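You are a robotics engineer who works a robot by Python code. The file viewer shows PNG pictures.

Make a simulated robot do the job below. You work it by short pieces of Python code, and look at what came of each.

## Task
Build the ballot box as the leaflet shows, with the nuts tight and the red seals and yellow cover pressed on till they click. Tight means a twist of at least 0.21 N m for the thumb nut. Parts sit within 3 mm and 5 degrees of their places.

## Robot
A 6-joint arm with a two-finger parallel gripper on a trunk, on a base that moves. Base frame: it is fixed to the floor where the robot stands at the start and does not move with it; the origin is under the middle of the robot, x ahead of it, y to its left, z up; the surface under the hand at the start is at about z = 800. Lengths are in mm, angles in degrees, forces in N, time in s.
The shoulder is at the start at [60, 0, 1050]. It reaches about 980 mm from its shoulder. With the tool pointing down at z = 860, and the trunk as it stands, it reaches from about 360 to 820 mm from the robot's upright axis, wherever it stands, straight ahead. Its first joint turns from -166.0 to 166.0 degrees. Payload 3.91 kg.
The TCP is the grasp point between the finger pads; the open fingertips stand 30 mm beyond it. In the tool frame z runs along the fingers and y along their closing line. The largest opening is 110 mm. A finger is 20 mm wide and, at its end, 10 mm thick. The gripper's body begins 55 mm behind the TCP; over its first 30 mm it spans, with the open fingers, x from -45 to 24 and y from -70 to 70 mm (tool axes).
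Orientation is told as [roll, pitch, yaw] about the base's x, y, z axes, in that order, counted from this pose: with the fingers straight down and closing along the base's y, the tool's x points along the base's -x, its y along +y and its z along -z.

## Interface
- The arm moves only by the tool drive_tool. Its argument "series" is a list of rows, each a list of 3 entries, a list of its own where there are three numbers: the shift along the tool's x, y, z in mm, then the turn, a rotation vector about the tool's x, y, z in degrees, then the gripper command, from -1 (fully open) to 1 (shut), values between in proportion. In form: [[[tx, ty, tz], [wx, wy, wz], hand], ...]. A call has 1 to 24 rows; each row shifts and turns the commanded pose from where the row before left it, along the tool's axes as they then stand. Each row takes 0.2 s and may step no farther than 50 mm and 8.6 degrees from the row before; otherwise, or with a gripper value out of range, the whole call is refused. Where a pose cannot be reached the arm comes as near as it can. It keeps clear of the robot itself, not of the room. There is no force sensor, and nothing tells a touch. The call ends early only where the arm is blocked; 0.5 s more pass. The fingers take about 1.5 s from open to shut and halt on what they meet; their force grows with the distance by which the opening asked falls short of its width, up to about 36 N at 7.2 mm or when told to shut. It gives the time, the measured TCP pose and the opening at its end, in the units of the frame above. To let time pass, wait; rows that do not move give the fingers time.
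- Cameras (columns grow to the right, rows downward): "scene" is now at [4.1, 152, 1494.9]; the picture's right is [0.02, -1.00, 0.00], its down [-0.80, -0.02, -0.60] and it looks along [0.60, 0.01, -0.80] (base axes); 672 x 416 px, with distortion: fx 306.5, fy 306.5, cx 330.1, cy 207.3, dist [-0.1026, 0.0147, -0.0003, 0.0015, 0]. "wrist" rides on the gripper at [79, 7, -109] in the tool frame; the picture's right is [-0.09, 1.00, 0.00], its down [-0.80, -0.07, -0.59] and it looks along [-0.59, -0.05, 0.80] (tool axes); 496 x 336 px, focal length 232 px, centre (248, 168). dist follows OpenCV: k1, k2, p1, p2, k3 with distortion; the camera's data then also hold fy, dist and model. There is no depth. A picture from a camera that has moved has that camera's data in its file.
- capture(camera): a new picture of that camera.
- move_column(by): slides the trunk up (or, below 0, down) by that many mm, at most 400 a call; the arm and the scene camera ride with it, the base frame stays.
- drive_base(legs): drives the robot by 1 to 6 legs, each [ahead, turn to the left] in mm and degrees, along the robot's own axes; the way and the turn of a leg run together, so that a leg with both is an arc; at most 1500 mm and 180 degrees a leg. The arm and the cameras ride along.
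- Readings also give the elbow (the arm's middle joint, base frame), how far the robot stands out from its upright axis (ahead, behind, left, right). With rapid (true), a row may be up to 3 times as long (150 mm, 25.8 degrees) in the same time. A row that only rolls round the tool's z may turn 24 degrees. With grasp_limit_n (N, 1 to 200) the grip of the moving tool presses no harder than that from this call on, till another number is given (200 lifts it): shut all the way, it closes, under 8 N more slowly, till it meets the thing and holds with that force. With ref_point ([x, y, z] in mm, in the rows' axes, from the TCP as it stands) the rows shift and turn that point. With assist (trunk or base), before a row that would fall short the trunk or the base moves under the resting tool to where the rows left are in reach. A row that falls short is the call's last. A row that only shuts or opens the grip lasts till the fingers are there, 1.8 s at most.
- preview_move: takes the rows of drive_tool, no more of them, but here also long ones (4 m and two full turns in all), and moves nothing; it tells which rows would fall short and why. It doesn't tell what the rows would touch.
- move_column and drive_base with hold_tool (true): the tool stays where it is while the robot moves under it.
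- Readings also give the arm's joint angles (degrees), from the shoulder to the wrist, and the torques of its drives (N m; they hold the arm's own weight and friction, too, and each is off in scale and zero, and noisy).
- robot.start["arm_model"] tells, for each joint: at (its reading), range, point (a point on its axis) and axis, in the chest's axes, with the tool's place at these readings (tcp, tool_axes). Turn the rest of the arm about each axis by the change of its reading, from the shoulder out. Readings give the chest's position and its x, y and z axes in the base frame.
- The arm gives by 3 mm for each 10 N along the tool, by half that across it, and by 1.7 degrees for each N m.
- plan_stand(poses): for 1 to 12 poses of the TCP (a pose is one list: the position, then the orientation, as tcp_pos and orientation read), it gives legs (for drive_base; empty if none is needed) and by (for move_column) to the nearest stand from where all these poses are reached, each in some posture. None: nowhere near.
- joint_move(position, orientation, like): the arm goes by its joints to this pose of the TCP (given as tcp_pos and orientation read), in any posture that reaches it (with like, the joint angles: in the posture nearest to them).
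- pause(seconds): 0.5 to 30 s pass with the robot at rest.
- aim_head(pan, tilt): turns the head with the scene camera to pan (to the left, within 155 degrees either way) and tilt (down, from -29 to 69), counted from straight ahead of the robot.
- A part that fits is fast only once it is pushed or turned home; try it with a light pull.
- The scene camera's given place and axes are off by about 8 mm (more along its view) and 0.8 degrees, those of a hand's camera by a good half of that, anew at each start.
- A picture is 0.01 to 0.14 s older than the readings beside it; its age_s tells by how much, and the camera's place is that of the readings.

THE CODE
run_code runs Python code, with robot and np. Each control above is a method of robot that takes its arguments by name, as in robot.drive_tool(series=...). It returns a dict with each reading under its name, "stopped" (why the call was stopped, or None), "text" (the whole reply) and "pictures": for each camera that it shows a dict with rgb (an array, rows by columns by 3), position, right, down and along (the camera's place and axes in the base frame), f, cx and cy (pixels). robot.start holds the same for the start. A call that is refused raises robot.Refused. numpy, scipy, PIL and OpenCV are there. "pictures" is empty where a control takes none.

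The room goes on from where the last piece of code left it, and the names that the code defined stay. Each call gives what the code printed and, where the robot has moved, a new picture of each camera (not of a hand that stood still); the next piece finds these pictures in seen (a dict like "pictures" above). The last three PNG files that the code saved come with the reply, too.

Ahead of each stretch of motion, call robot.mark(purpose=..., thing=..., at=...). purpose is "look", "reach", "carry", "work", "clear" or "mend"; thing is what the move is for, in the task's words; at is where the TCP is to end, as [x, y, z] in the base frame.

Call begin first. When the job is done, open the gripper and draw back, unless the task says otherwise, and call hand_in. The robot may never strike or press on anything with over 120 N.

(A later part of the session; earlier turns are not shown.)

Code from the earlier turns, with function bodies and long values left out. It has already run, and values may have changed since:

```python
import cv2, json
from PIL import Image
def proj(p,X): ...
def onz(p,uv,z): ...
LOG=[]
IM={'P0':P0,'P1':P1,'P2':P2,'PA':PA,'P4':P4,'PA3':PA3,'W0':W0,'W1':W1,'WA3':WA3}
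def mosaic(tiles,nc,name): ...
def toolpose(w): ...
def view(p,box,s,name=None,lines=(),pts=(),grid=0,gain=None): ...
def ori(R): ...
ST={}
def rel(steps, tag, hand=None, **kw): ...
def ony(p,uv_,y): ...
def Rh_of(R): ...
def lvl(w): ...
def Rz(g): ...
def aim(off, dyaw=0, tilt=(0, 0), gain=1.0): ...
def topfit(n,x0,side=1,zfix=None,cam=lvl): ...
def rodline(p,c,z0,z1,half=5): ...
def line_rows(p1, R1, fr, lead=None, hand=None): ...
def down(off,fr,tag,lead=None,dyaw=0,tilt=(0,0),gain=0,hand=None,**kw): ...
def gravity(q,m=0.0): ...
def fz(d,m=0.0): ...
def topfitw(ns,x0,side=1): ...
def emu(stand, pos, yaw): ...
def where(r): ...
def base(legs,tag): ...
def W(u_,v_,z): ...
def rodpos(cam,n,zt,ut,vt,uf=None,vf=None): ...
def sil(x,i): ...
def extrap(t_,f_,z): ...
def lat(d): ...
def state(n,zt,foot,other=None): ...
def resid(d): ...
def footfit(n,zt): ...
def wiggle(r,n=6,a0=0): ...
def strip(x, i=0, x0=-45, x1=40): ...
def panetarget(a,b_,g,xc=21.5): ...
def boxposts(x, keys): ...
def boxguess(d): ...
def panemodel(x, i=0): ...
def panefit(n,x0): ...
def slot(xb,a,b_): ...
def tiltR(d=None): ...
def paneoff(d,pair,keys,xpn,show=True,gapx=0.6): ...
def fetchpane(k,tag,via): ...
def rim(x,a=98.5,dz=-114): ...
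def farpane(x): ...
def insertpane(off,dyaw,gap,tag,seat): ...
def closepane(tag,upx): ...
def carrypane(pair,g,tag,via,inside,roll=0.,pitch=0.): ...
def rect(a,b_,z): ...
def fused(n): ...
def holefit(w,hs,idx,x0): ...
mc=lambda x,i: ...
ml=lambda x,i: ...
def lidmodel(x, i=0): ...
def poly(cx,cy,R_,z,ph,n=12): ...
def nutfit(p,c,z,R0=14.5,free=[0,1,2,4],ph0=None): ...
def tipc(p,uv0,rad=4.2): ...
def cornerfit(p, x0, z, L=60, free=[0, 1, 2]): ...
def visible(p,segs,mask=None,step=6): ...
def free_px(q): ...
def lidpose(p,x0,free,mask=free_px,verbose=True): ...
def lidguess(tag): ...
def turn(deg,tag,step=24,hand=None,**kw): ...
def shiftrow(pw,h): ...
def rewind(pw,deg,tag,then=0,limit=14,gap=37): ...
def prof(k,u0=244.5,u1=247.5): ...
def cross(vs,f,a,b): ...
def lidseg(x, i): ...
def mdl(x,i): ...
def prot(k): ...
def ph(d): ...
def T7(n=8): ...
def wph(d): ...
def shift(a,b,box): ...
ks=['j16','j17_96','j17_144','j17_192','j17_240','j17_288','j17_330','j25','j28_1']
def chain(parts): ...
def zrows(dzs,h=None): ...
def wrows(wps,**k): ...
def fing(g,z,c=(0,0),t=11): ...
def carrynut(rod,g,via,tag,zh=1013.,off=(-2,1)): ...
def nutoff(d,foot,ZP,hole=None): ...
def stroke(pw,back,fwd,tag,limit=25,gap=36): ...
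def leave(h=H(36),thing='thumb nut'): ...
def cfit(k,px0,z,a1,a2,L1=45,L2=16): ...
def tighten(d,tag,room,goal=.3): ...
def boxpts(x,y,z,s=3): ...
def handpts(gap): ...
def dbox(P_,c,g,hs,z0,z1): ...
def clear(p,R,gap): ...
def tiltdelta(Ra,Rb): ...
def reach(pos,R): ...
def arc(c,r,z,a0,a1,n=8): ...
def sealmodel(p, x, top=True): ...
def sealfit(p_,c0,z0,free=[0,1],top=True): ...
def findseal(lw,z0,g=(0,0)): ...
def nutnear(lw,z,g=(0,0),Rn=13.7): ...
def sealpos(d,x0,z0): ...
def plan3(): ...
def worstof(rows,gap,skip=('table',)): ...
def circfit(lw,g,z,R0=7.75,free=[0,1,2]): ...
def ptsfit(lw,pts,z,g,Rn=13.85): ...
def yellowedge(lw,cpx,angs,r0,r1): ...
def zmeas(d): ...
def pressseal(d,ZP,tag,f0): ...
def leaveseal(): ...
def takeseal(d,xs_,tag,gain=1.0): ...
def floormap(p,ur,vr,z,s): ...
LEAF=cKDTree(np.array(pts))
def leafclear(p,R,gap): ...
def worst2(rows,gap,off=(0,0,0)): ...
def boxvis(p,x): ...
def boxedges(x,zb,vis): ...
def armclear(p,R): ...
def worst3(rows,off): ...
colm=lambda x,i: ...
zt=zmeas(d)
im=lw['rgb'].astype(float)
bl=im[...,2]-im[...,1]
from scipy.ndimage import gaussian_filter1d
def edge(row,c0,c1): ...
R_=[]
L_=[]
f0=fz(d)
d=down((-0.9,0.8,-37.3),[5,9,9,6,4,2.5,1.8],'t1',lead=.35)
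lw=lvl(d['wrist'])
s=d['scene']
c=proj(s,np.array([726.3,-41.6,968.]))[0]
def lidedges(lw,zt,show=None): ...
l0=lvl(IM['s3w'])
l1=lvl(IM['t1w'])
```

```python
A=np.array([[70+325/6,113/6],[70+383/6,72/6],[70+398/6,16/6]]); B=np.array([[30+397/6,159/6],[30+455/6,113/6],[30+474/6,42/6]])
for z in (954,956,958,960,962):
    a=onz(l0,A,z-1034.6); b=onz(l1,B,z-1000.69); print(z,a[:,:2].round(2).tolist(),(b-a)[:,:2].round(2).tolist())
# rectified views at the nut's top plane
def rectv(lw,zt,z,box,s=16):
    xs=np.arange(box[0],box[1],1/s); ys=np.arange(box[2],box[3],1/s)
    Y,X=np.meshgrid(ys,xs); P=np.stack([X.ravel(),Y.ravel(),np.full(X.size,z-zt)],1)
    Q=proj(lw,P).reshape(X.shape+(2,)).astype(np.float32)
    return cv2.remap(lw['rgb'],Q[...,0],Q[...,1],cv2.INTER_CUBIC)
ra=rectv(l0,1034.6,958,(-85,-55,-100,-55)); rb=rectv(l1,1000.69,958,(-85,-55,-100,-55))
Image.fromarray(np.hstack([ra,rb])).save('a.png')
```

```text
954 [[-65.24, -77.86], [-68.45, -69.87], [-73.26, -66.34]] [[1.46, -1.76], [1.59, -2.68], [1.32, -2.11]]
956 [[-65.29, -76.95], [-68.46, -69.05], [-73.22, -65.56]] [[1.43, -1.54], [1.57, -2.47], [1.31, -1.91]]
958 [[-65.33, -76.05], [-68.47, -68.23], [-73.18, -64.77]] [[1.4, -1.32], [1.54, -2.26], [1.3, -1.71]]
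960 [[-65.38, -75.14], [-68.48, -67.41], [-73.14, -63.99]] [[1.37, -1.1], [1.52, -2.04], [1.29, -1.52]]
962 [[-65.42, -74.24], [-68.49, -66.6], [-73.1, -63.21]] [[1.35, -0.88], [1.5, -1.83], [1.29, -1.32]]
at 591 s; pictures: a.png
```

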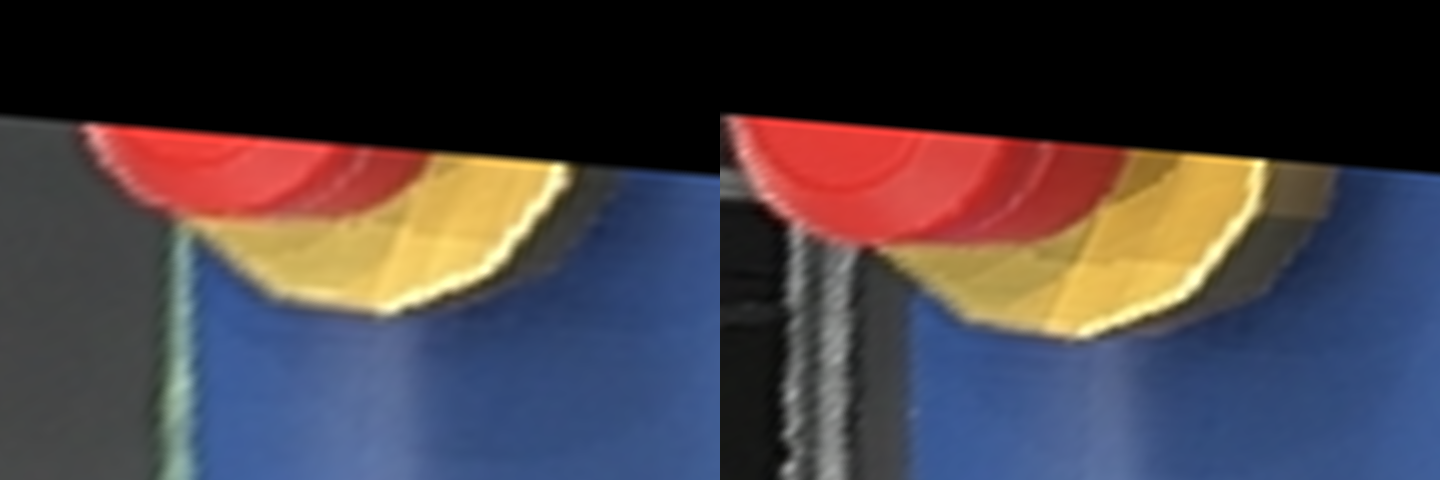

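```python
robot.mark(purpose='mend',thing='yellow cover',at=[726.6,-41.6,996.5])
d=rel([(0,0,3),(0.3,-0.35,2),(0.3,-0.35,0),(0,0,-1.5),(0,0,-2),(0,0,-2)],'t2')
print(fz(d)-f0, lat(d))
l2=lvl(d['wrist']); z2=(ST['m'][2]+d['r']['tcp_pos'][2])/2; lidedges(l2,z2)
rc=rectv(l2,z2,958,(-85,-55,-100,-55)); Image.fromarray(np.hstack([rb,rc])).save('a.png')
s=d['scene']; c=proj(s,np.array([726.3,-41.6,968.]))[0]; view(s,(c[0]-50,c[1]-40,c[0]+50,c[1]+40),9,'b.png')
```

```text
t2 t 592.9 tcp [726.13 -42.62 999.26] [ -0.01   0.11 109.39] err [-9.47  1.49  2.07] [-0.01  0.11 -0.31] read [727.0, -42.9, 998.4] gap 28.2
   q [-1.3, 10.6, 0.0, 124.1, 0.0, 45.3, 89.5] tau [0.17, -12.35, 0.21, -6.14, -0.03, 0.01, -0.03] chestz 1050.0
2.0390663393343647 (np.float64(0.5), 0.0)
R yaw 0.05 y0 95.85 n 24 24 rms 0.03
L yaw 0.37 y0 -95.94 n 17 24 rms 0.07
centre y -0.04 half 95.9
at 593 s; pictures: scene, wrist, a.png, b.png
```

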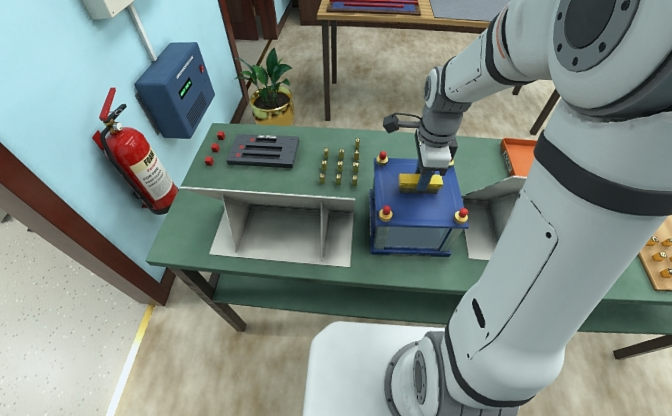

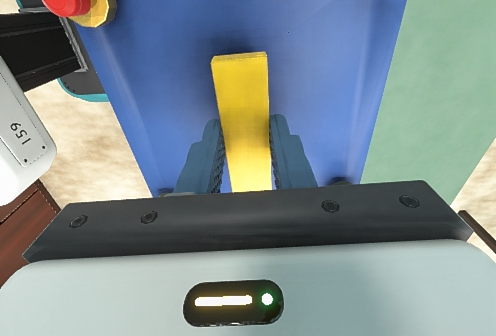

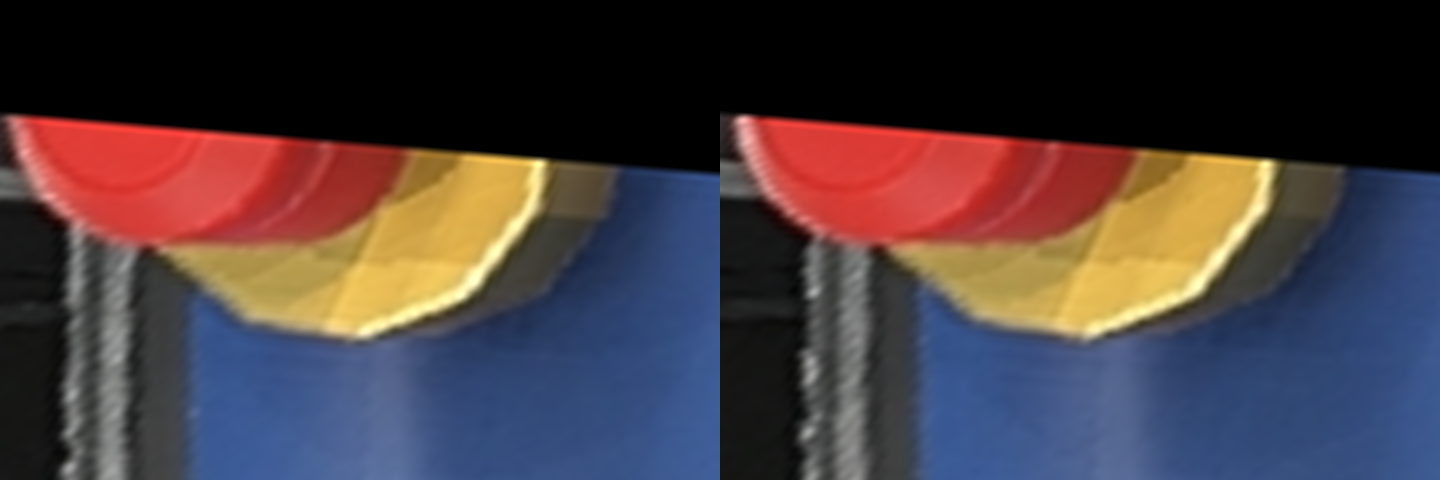

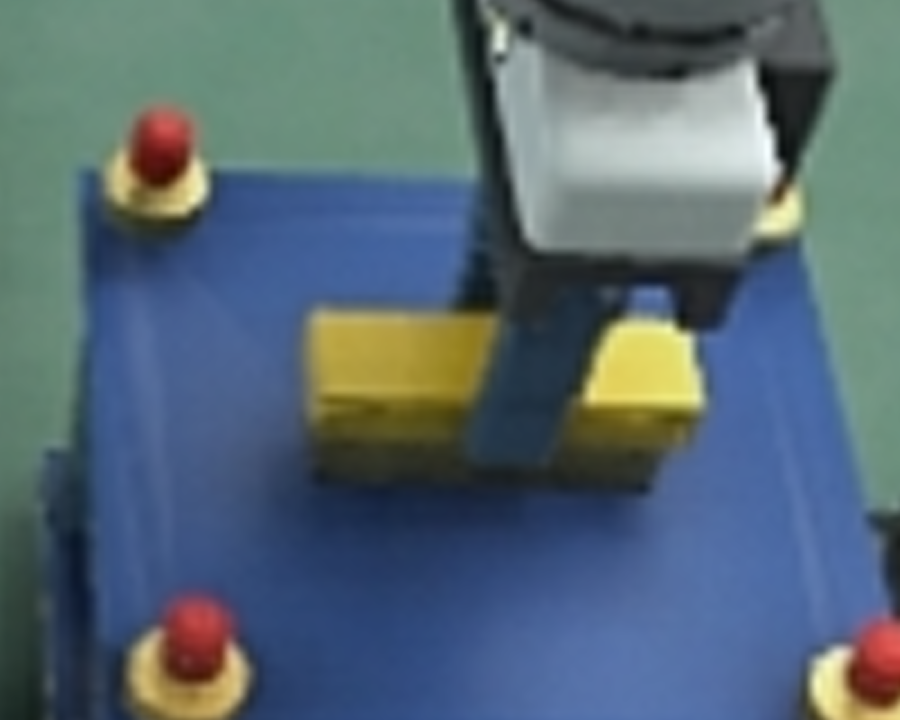

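```python
robot.mark(purpose='work',thing='yellow cover',at=[726.6,-42.4,990.5])
hist=[]
def stepz(steps,tag):
    global d
    d=rel([(0,0,-s) for s in steps],tag)
    l=lvl(d['wrist']); z=(ST['m'][2]+d['r']['tcp_pos'][2])/2
    print('  cmd z',ST['p'][2].round(1),'z',round(z,1),'F',round(fz(d)-f0,1),'lat',lat(d)); hist.append((ST['p'][2],z,fz(d)-f0))
    return l,z
l3,z3=stepz([2.5,2.5,2.5],'t3')
lidedges(l3,z3)
s=d['scene']; view(s,(c[0]-50,c[1]-40,c[0]+50,c[1]+40),9,'b.png')
```

```text
t3 t 594.0 tcp [726.16 -42.76 991.15] [ -0.01   0.12 109.45] err [-9.45  1.35  1.45] [-0.01  0.12 -0.25] read [727.2, -41.6, 991.0] gap 28.2
   q [-1.2, 11.3, 0.0, 124.4, 0.0, 44.2, 89.4] tau [0.05, -11.74, -0.09, -6.06, -0.16, 0.05, -0.04] chestz 1050.0
  cmd z 989.7 z 991.1 F 4.2 lat (np.float64(0.1), 0.2)
R yaw 0.05 y0 94.98 n 24 24 rms 0.02
L yaw 0.29 y0 -95.65 n 19 23 rms 0.14
centre y -0.33 half 95.31
at 594 s; pictures: scene, wrist, b.png
```

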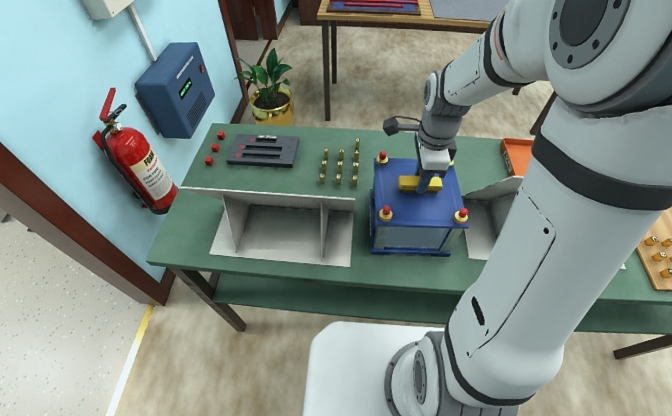

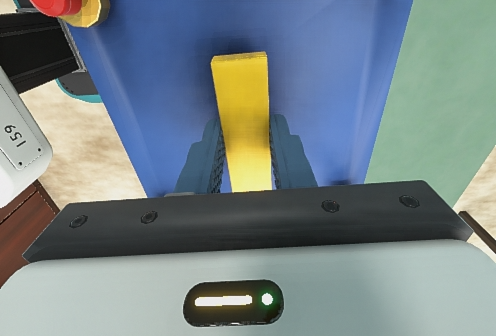

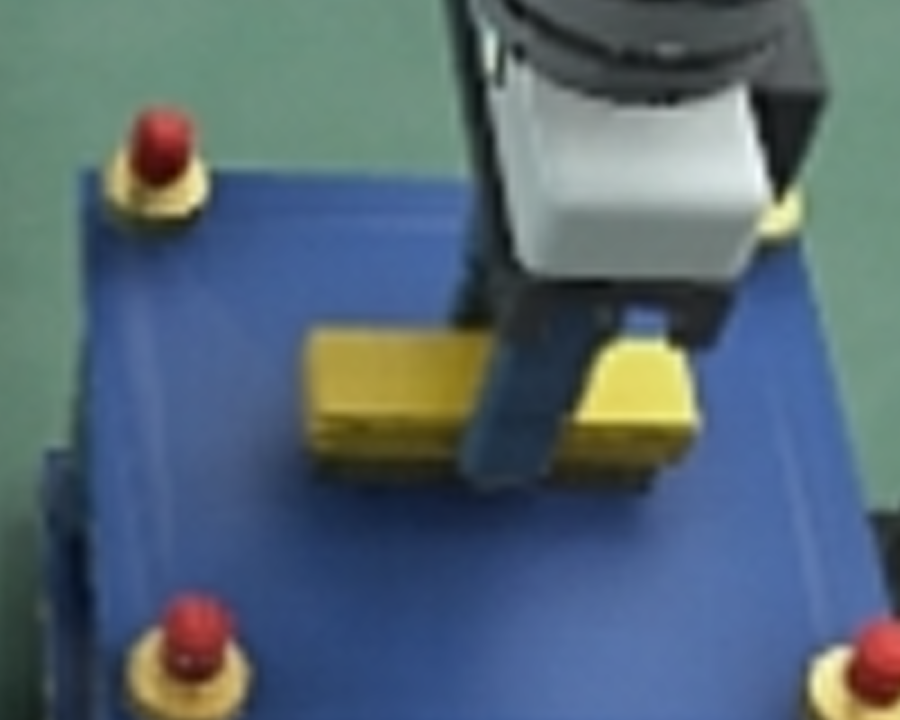

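```python
robot.mark(purpose='work',thing='yellow cover',at=[726.6,-42.4,988.5])
l4,z4=stepz([3,3,2.5,2.5,1.5],'t4')
lidedges(l4,z4)
s=d['scene']; view(s,(c[0]-50,c[1]-40,c[0]+50,c[1]+40),9,'b.png')
Image.fromarray(np.hstack([view(l3,(200,35,280,135),7,grid=10),view(l4,(200,35,280,135),7,grid=10)])).save('a.png')
```

```text
t4 t 595.2 tcp [726.84 -41.69 990.58] [  0.2    0.23 109.45] err [-8.77  2.42 13.38] [ 0.2   0.23 -0.25] read [727.0, -43.8, 991.1] gap 28.2
   q [-1.1, 11.6, 0.0, 124.4, 0.2, 43.8, 89.2] tau [1.52, 0.52, -0.05, 1.84, -0.42, -0.63, -0.04] chestz 1050.2
  cmd z 977.2 z 990.8 F 40.8 lat (np.float64(4.5), -2.1)
R yaw 0.05 y0 95.96 n 24 24 rms 0.02
L yaw 0.29 y0 -95.69 n 20 23 rms 0.16
centre y 0.13 half 95.83
at 595 s; pictures: scene, wrist, b.png, a.png
```

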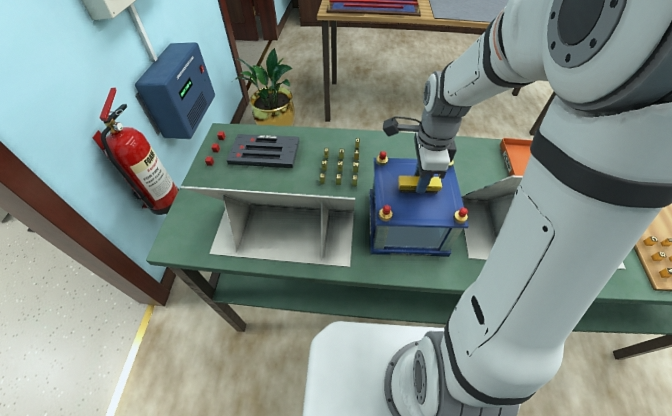

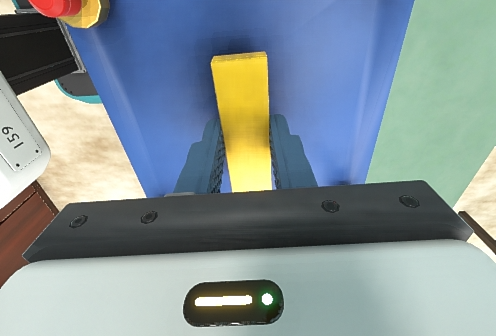

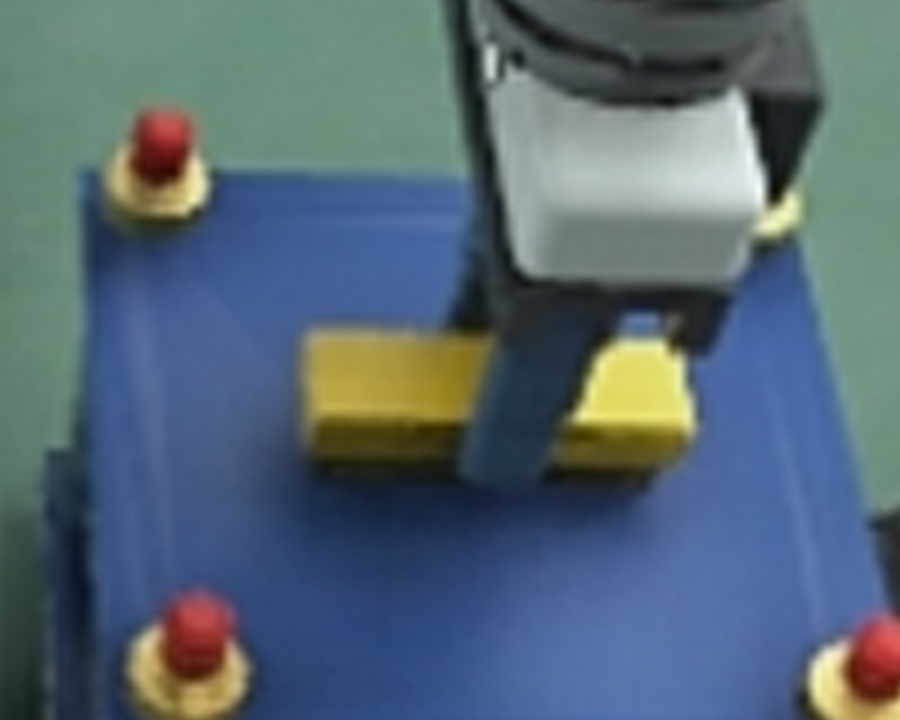

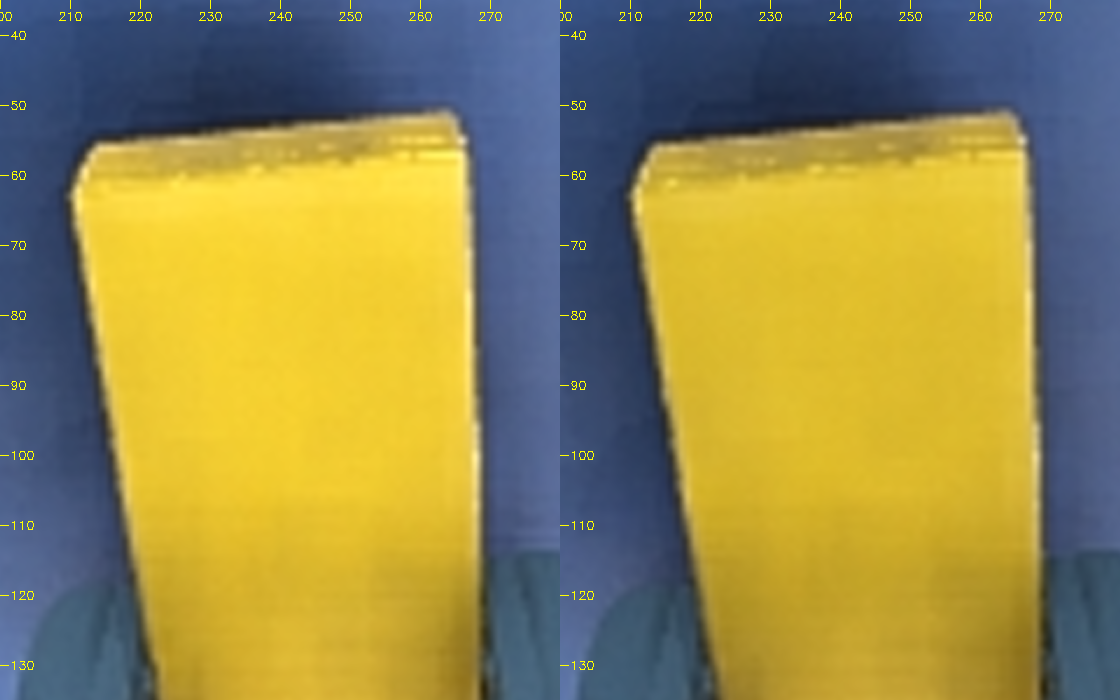

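```python
robot.mark(purpose='work',thing='yellow cover',at=[726.6,-42.4,991.0])
l5,z5=stepz([-7,-6,-2.5,-1],'t5')
o=lidedges(l5,990.8)
s=d['scene']; view(s,(c[0]-50,c[1]-40,c[0]+50,c[1]+40),9,'b.png')
Image.fromarray(np.hstack([view(l4,(200,35,280,135),7,grid=10),view(l5,(200,35,280,135),7,grid=10)])).save('a.png')
```

```text
t5 t 596.3 tcp [725.48 -42.11 994.61] [ -0.02   0.15 109.46] err [-10.13   2.     0.91] [-0.02  0.15 -0.24] read [726.7, -42.6, 993.4] gap 28.2
   q [-1.1, 10.9, 0.0, 124.3, 0.0, 44.8, 89.2] tau [0.8, -12.77, -0.35, -6.65, -0.31, 0.02, 0.03] chestz 1050.1
  cmd z 993.7 z 994.0 F 0.9 lat (np.float64(2.4), 0.1)
R yaw 0.04 y0 93.98 n 24 24 rms 0.02
L yaw 0.3 y0 -93.75 n 20 23 rms 0.14
centre y 0.11 half 93.87
at 596 s; pictures: scene, wrist, b.png, a.png
```

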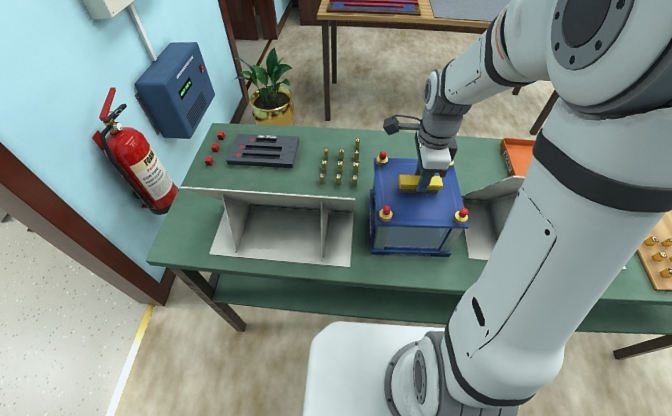

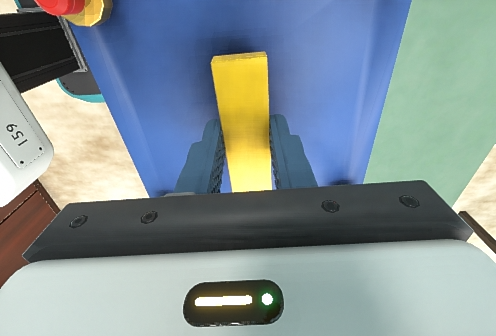

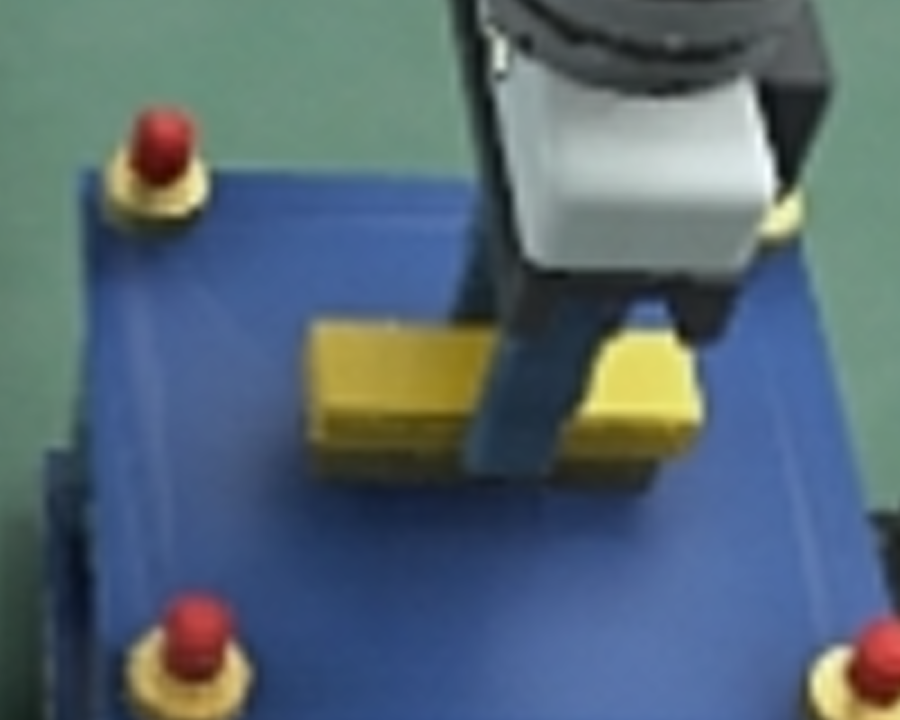

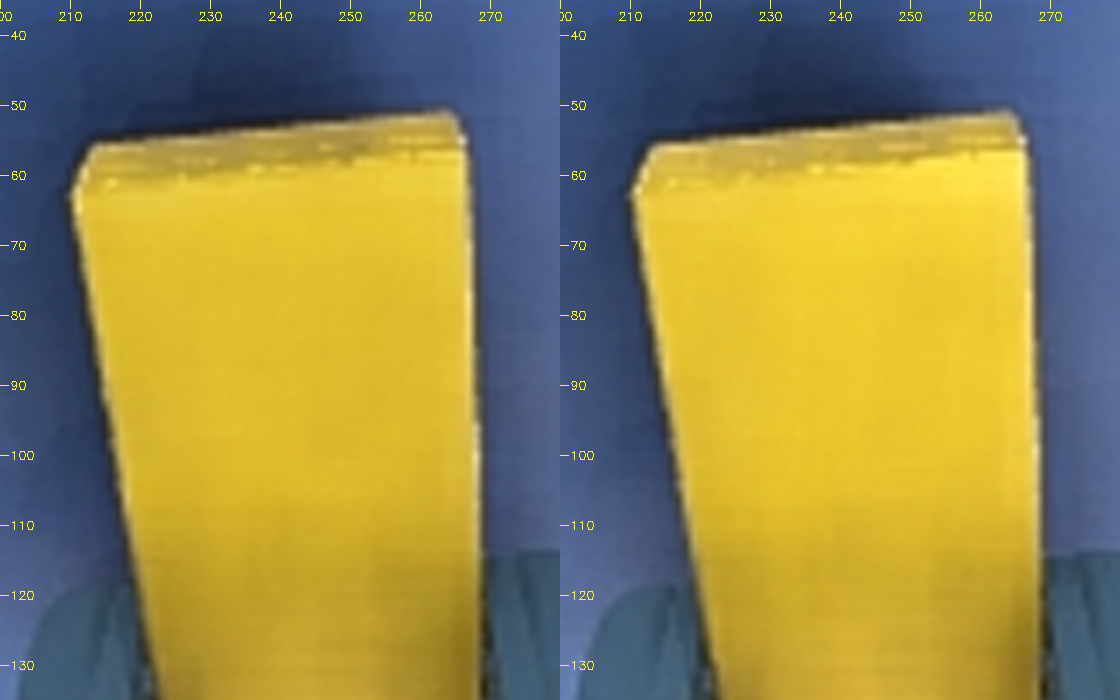

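```python
print(len(IM)); print(list(IM.keys()))
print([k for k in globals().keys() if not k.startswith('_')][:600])
import os; print(sorted(os.listdir('.')))
```

```text
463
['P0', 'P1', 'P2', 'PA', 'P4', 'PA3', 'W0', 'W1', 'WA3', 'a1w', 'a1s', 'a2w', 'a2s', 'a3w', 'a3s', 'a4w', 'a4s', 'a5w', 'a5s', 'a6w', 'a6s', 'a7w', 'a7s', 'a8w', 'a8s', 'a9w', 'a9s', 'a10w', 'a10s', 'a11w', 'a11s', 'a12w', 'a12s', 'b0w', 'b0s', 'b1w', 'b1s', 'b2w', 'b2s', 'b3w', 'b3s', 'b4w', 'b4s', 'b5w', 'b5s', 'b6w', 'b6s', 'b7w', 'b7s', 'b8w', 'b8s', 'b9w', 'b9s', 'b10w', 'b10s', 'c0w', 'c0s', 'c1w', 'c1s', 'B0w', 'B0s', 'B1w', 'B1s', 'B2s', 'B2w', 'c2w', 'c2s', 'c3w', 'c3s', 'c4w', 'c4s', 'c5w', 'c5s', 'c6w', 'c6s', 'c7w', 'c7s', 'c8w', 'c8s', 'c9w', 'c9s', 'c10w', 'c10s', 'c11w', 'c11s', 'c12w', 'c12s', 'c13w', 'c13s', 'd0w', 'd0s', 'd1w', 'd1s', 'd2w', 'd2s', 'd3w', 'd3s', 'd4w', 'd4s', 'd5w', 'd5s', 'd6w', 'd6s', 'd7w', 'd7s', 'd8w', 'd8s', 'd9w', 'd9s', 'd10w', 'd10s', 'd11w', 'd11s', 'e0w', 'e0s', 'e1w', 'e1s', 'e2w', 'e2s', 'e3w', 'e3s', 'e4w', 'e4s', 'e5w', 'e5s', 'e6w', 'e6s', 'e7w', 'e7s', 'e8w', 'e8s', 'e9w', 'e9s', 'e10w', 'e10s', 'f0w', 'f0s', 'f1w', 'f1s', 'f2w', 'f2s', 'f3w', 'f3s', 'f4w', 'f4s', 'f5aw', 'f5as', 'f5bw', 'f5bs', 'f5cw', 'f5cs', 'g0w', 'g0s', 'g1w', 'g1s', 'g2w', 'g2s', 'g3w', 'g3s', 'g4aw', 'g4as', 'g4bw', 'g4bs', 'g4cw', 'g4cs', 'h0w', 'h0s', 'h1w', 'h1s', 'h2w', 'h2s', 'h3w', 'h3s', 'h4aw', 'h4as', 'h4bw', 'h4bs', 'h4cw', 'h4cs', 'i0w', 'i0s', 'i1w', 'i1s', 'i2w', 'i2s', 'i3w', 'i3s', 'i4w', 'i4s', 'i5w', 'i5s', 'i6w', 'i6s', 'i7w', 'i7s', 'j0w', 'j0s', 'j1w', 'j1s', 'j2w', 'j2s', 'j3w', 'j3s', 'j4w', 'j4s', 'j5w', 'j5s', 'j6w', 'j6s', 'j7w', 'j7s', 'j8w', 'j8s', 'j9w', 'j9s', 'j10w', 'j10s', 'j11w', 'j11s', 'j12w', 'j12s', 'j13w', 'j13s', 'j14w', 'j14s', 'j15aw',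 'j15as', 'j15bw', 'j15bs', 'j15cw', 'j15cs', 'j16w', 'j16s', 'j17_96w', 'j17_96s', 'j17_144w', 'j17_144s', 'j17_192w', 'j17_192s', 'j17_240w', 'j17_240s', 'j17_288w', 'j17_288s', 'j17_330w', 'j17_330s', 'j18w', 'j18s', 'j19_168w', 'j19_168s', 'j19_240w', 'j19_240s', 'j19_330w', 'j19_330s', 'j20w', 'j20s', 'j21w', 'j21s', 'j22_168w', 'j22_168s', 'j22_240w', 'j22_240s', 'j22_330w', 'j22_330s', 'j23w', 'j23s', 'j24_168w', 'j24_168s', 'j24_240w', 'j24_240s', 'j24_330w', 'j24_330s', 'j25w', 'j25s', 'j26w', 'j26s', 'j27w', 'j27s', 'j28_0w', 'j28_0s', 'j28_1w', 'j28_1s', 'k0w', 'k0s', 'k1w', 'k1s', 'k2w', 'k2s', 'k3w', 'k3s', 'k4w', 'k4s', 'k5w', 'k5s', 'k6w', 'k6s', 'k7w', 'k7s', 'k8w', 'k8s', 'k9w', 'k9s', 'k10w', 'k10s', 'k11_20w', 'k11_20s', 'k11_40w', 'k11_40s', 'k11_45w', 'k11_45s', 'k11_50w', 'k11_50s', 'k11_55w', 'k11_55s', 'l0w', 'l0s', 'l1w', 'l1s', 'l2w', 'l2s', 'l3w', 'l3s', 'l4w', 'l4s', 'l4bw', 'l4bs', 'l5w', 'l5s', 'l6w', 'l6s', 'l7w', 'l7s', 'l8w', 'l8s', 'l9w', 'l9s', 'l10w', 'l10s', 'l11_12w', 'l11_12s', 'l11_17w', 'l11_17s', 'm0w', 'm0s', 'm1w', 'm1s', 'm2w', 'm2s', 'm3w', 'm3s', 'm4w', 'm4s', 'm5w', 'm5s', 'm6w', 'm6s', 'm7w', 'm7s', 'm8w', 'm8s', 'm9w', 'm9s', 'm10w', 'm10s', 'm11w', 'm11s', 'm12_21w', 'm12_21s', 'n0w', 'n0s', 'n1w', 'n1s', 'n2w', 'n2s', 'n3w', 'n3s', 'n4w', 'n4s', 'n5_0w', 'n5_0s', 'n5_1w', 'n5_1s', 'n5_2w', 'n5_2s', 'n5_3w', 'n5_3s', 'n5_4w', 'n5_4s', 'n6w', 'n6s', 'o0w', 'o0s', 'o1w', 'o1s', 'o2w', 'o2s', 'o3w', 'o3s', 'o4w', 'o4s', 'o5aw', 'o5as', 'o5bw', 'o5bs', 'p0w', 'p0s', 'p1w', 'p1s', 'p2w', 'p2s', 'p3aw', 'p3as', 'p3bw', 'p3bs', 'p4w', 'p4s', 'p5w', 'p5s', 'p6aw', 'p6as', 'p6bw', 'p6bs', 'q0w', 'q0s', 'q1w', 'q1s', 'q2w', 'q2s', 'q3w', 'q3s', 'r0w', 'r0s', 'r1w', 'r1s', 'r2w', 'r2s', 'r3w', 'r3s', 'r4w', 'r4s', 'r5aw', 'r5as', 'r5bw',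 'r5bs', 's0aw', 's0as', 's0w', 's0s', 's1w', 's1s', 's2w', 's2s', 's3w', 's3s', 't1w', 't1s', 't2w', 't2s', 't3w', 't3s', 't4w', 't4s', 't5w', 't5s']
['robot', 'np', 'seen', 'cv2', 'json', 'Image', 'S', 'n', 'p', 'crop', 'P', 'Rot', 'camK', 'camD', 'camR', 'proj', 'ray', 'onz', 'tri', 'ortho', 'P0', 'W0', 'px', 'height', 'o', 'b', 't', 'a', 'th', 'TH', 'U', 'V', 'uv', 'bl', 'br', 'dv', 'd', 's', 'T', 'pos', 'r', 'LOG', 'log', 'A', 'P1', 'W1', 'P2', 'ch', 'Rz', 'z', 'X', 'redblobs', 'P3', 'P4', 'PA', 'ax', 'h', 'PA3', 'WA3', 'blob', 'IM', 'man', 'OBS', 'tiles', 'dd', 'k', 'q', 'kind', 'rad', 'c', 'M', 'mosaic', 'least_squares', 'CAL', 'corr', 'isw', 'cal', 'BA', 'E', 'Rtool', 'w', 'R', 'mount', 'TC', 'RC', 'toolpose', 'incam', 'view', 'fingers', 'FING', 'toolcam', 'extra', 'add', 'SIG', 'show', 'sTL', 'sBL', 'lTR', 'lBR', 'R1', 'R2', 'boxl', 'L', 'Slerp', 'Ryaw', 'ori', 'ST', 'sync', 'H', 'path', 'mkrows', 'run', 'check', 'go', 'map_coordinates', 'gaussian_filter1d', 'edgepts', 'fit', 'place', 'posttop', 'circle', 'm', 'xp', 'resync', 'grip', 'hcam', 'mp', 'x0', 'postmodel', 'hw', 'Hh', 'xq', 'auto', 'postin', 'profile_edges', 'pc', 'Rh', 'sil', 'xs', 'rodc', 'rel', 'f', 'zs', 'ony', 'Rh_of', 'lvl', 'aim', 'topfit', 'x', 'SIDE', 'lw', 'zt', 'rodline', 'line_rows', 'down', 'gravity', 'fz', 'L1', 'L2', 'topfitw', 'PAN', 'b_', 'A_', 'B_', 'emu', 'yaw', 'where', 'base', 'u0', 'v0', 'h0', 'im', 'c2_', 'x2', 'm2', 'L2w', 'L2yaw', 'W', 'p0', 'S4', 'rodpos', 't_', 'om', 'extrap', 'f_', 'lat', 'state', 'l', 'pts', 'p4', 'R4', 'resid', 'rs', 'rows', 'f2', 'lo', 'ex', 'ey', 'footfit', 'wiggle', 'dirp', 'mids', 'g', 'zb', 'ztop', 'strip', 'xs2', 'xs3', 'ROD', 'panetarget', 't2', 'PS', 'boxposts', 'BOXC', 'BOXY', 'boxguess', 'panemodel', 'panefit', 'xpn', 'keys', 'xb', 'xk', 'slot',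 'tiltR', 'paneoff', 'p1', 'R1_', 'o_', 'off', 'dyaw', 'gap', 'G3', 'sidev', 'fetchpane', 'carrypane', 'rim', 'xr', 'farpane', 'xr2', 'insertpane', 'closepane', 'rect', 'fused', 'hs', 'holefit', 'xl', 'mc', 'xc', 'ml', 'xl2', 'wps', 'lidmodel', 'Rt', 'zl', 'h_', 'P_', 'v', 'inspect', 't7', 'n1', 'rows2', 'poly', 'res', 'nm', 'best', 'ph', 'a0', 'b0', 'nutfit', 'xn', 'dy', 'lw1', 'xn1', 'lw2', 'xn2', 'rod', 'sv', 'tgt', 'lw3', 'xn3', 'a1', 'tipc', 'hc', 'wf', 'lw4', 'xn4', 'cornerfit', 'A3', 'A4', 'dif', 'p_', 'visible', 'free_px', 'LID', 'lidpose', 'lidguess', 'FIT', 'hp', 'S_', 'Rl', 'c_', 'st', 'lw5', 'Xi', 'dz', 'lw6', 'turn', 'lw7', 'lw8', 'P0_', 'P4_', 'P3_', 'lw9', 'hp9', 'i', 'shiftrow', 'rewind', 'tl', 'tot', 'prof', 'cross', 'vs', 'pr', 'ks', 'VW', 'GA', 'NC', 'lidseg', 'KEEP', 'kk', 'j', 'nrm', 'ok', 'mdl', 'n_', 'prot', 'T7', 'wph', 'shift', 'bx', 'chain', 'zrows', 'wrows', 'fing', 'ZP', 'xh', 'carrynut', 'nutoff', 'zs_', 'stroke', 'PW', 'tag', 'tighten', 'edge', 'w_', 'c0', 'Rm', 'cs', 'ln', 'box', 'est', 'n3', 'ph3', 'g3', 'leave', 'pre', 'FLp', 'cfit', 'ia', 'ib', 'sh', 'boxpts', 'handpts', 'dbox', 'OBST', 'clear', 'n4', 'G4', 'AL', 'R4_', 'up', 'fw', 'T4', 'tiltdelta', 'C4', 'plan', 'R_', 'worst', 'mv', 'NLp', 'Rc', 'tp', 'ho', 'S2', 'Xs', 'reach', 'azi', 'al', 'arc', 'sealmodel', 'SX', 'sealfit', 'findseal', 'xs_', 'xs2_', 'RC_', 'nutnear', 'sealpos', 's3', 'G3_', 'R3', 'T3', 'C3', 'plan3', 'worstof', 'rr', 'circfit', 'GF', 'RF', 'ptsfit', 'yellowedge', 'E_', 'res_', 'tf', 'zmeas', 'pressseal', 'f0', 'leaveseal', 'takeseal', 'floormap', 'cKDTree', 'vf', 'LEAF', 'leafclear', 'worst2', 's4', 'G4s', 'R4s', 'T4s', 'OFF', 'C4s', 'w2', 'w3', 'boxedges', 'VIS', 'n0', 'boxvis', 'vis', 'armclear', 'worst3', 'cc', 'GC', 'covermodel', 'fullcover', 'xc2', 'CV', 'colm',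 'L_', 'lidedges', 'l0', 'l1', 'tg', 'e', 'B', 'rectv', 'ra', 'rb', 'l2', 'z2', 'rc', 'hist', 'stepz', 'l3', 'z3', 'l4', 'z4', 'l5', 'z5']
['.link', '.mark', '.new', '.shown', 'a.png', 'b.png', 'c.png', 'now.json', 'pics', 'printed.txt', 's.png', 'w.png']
at 596 s; pictures: none, as the robot has not moved
```

```python
print(np.array(LEAF).round(0) if not callable(LEAF) else 'fn')
def rank(X,keys,size=1):
    out=[]
    for k in keys:
        p=IM[k]
        try:
            v=np.array(X)-np.array(p['position']); dep=v@np.array(p['along'])
            if dep<=0: continue
            q=proj(p,np.array(X,float))[0]; h_,w_=p['rgb'].shape[:2]
            if 15<q[0]<w_-15 and 15<q[1]<h_-15: out.append((round(p['f']/dep,2),k,q.round(0).tolist()))
        except Exception as e: pass
    return sorted(out,reverse=True)
Lc=np.array(LEAF,float).reshape(-1,3).mean(0); print(Lc)
print(rank(Lc,IM.keys())[:25])
ks=list(IM.keys()); i0=ks.index('i5w')
print(rank([726.3,-41.6,968.5],ks[i0:])[:40])
```

```text
Traceback (most recent call last):
  File "code211", line 1, in <module>
    print(np.array(LEAF).round(0) if not callable(LEAF) else 'fn')
          ~~~~~~~~~~~~~~~~~~~~^^^
TypeError: loop of ufunc does not support argument 0 of type scipy.spatial._ckdtree.cKDTree which has no callable rint method
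at 596 s; pictures: none, as the robot has not moved
```

```python
def rank(X,keys,size=1):
    out=[]
    for k in keys:
        p=IM[k]
        try:
            v=np.array(X)-np.array(p['position']); dep=v@np.array(p['along'])
            if dep<=0: continue
            q=proj(p,np.array(X,float))[0]; h_,w_=p['rgb'].shape[:2]
            if 15<q[0]<w_-15 and 15<q[1]<h_-15: out.append((round(float(p['f']/dep),2),k,q.round(0).tolist()))
        except Exception as e: pass
    return sorted(out,reverse=True)
Lc=LEAF.data.mean(0); print(Lc)
print(rank(Lc,IM.keys())[:25])
ks=list(IM.keys()); i0=ks.index('i5w')
print(rank([726.3,-41.6,968.5],ks[i0:])[:60])
```

```text
[610.83735619 299.32686444 922.97183099]
[(0.74, 'c12w', [322.0, 317.0]), (0.73, 'l5w', [117.0, 276.0]), (0.71, 'B2w', [364.0, 104.0]), (0.71, 'B1w', [364.0, 104.0]), (0.7, 'l4bw', [123.0, 264.0]), (0.69, 'l4w', [124.0, 262.0]), (0.67, 'l3w', [127.0, 256.0]), (0.67, 'j21w', [480.0, 299.0]), (0.67, 'j14w', [479.0, 297.0]), (0.67, 'j13w', [478.0, 296.0]), (0.66, 'j12w', [476.0, 293.0]), (0.65, 'q3w', [29.0, 133.0]), (0.65, 'j11w', [471.0, 289.0]), (0.64, 'j7w', [467.0, 284.0]), (0.64, 'j10w', [468.0, 283.0]), (0.64, 'c11w', [311.0, 272.0]), (0.63, 'j9w', [465.0, 278.0]), (0.63, 'j8w', [469.0, 283.0]), (0.63, 'd9w', [211.0, 280.0]), (0.59, 'j6w', [75.0, 299.0]), (0.59, 'i7w', [263.0, 317.0]), (0.59, 'i6w', [263.0, 318.0]), (0.58, 't4w', [264.0, 312.0]), (0.58, 't3w', [263.0, 311.0]), (0.58, 'j5w', [76.0, 298.0])]
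[(2.06, 'p6bw', [429.0, 16.0]), (2.0, 'j17_192w', [458.0, 82.0]), (1.98, 'j22_330w', [36.0, 96.0]), (1.98, 'j19_330w', [37.0, 98.0]), (1.98, 'j15cw', [35.0, 93.0]), (1.97, 'j20w', [38.0, 98.0]), (1.96, 'j24_330w', [38.0, 97.0]), (1.96, 'j17_330w', [40.0, 96.0]), (1.64, 'j24_168w', [433.0, 165.0]), (1.64, 'j22_168w', [434.0, 160.0]), (1.63, 'j19_168w', [433.0, 162.0]), (1.62, 'i7w', [247.0, 155.0]), (1.59, 'i6w', [247.0, 154.0]), (1.56, 'l10w', [71.0, 175.0]), (1.52, 't4w', [249.0, 147.0]), (1.51, 't3w', [247.0, 148.0]), (1.51, 'l5w', [415.0, 173.0]), (1.49, 't5w', [247.0, 144.0]), (1.45, 't2w', [247.0, 142.0]), (1.45, 't1w', [245.0, 140.0]), (1.44, 'l11_12w', [94.0, 201.0]), (1.39, 'j25w', [102.0, 211.0]), (1.39, 'i5w', [248.0, 135.0]), (1.38, 'l4bw', [402.0, 158.0]), (1.38, 'l11_17w', [105.0, 209.0]), (1.36, 'j17_144w', [389.0, 211.0]), (1.34, 'j26w', [116.0, 223.0]), (1.33, 'l4w', [396.0, 156.0]), (1.3, 'j6w', [105.0, 170.0]), (1.3, 'j4w', [106.0, 171.0]), (1.29, 'j5w', [105.0, 169.0]), (1.28, 'o5aw', [163.0, 263.0]), (1.28, 'l9w', [360.0, 230.0]), (1.28, 'l8w', [362.0, 233.0]), (1.27, 'r5aw', [229.0, 287.0]), (1.27, 'o5bw', [164.0, 263.0]), (1.27, 'n5_4w', [118.0, 196.0]), (1.27, 'l7w', [361.0, 232.0]), (1.27, 'l3w', [390.0, 150.0]), (1.26, 'r5bw', [228.0, 286.0]), (1.26, 'n6w', [120.0, 196.0]), (1.26, 'n5_3w', [119.0, 195.0]), (1.26, 'n5_2w', [120.0, 195.0]), (1.26, 'n5_1w', [119.0, 194.0]), (1.26, 'l6w', [360.0, 229.0]), (1.25, 's0aw', [227.0, 284.0]), (1.25, 'n5_0w', [119.0, 195.0]), (1.24, 's3w', [249.0, 119.0]), (1.24, 'o4w', [167.0, 259.0]), (1.24, 'n4w', [121.0, 192.0]), (1.24, 'j27w', [145.0, 240.0]), (1.23, 'j28_0w', [151.0, 243.0]), (1.22, 'r4w', [230.0, 281.0]), (1.22, 'j28_1w', [155.0, 245.0]), (1.17, 'o3w', [172.0, 249.0]), (1.17, 'n3w', [128.0, 179.0]),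 (1.17, 'm12_21w', [315.0, 255.0]), (1.17, 'j16w', [179.0, 252.0]), (1.16, 'k9w', [190.0, 256.0]), (1.15, 'k8w', [190.0, 256.0])]
at 596 s; pictures: none, as the robot has not moved
```

```python
tl=[]
for k,q in (('j17_192w',(440,90)),('j22_330w',(60,96)),('j24_168w',(425,165)),('l10w',(75,175)),('l5w',(415,173)),('l11_12w',(94,201)),('j25w',(102,211)),('j17_144w',(389,211)),('j4w',(106,171))):
    tl.append(view(IM[k],(q[0]-60,q[1]-55,q[0]+60,q[1]+55),4))
mosaic(tl,3,'a.png')
view(IM['B2w'],(270,20,470,190),6,'b.png')
print(rank(Lc,[k for k in IM if not k.endswith('w')])[:6])
view(IM['P0'],(0,0,672,416),2,'c.png')
```

```text
[(0.46, 'P4', [541.0, 190.0]), (0.43, 't5s', [556.0, 200.0]), (0.43, 't4s', [555.0, 200.0]), (0.43, 't3s', [555.0, 200.0]), (0.43, 't2s', [555.0, 200.0]), (0.43, 't1s', [555.0, 200.0])]
at 596 s; pictures: a.png, b.png, c.png
```

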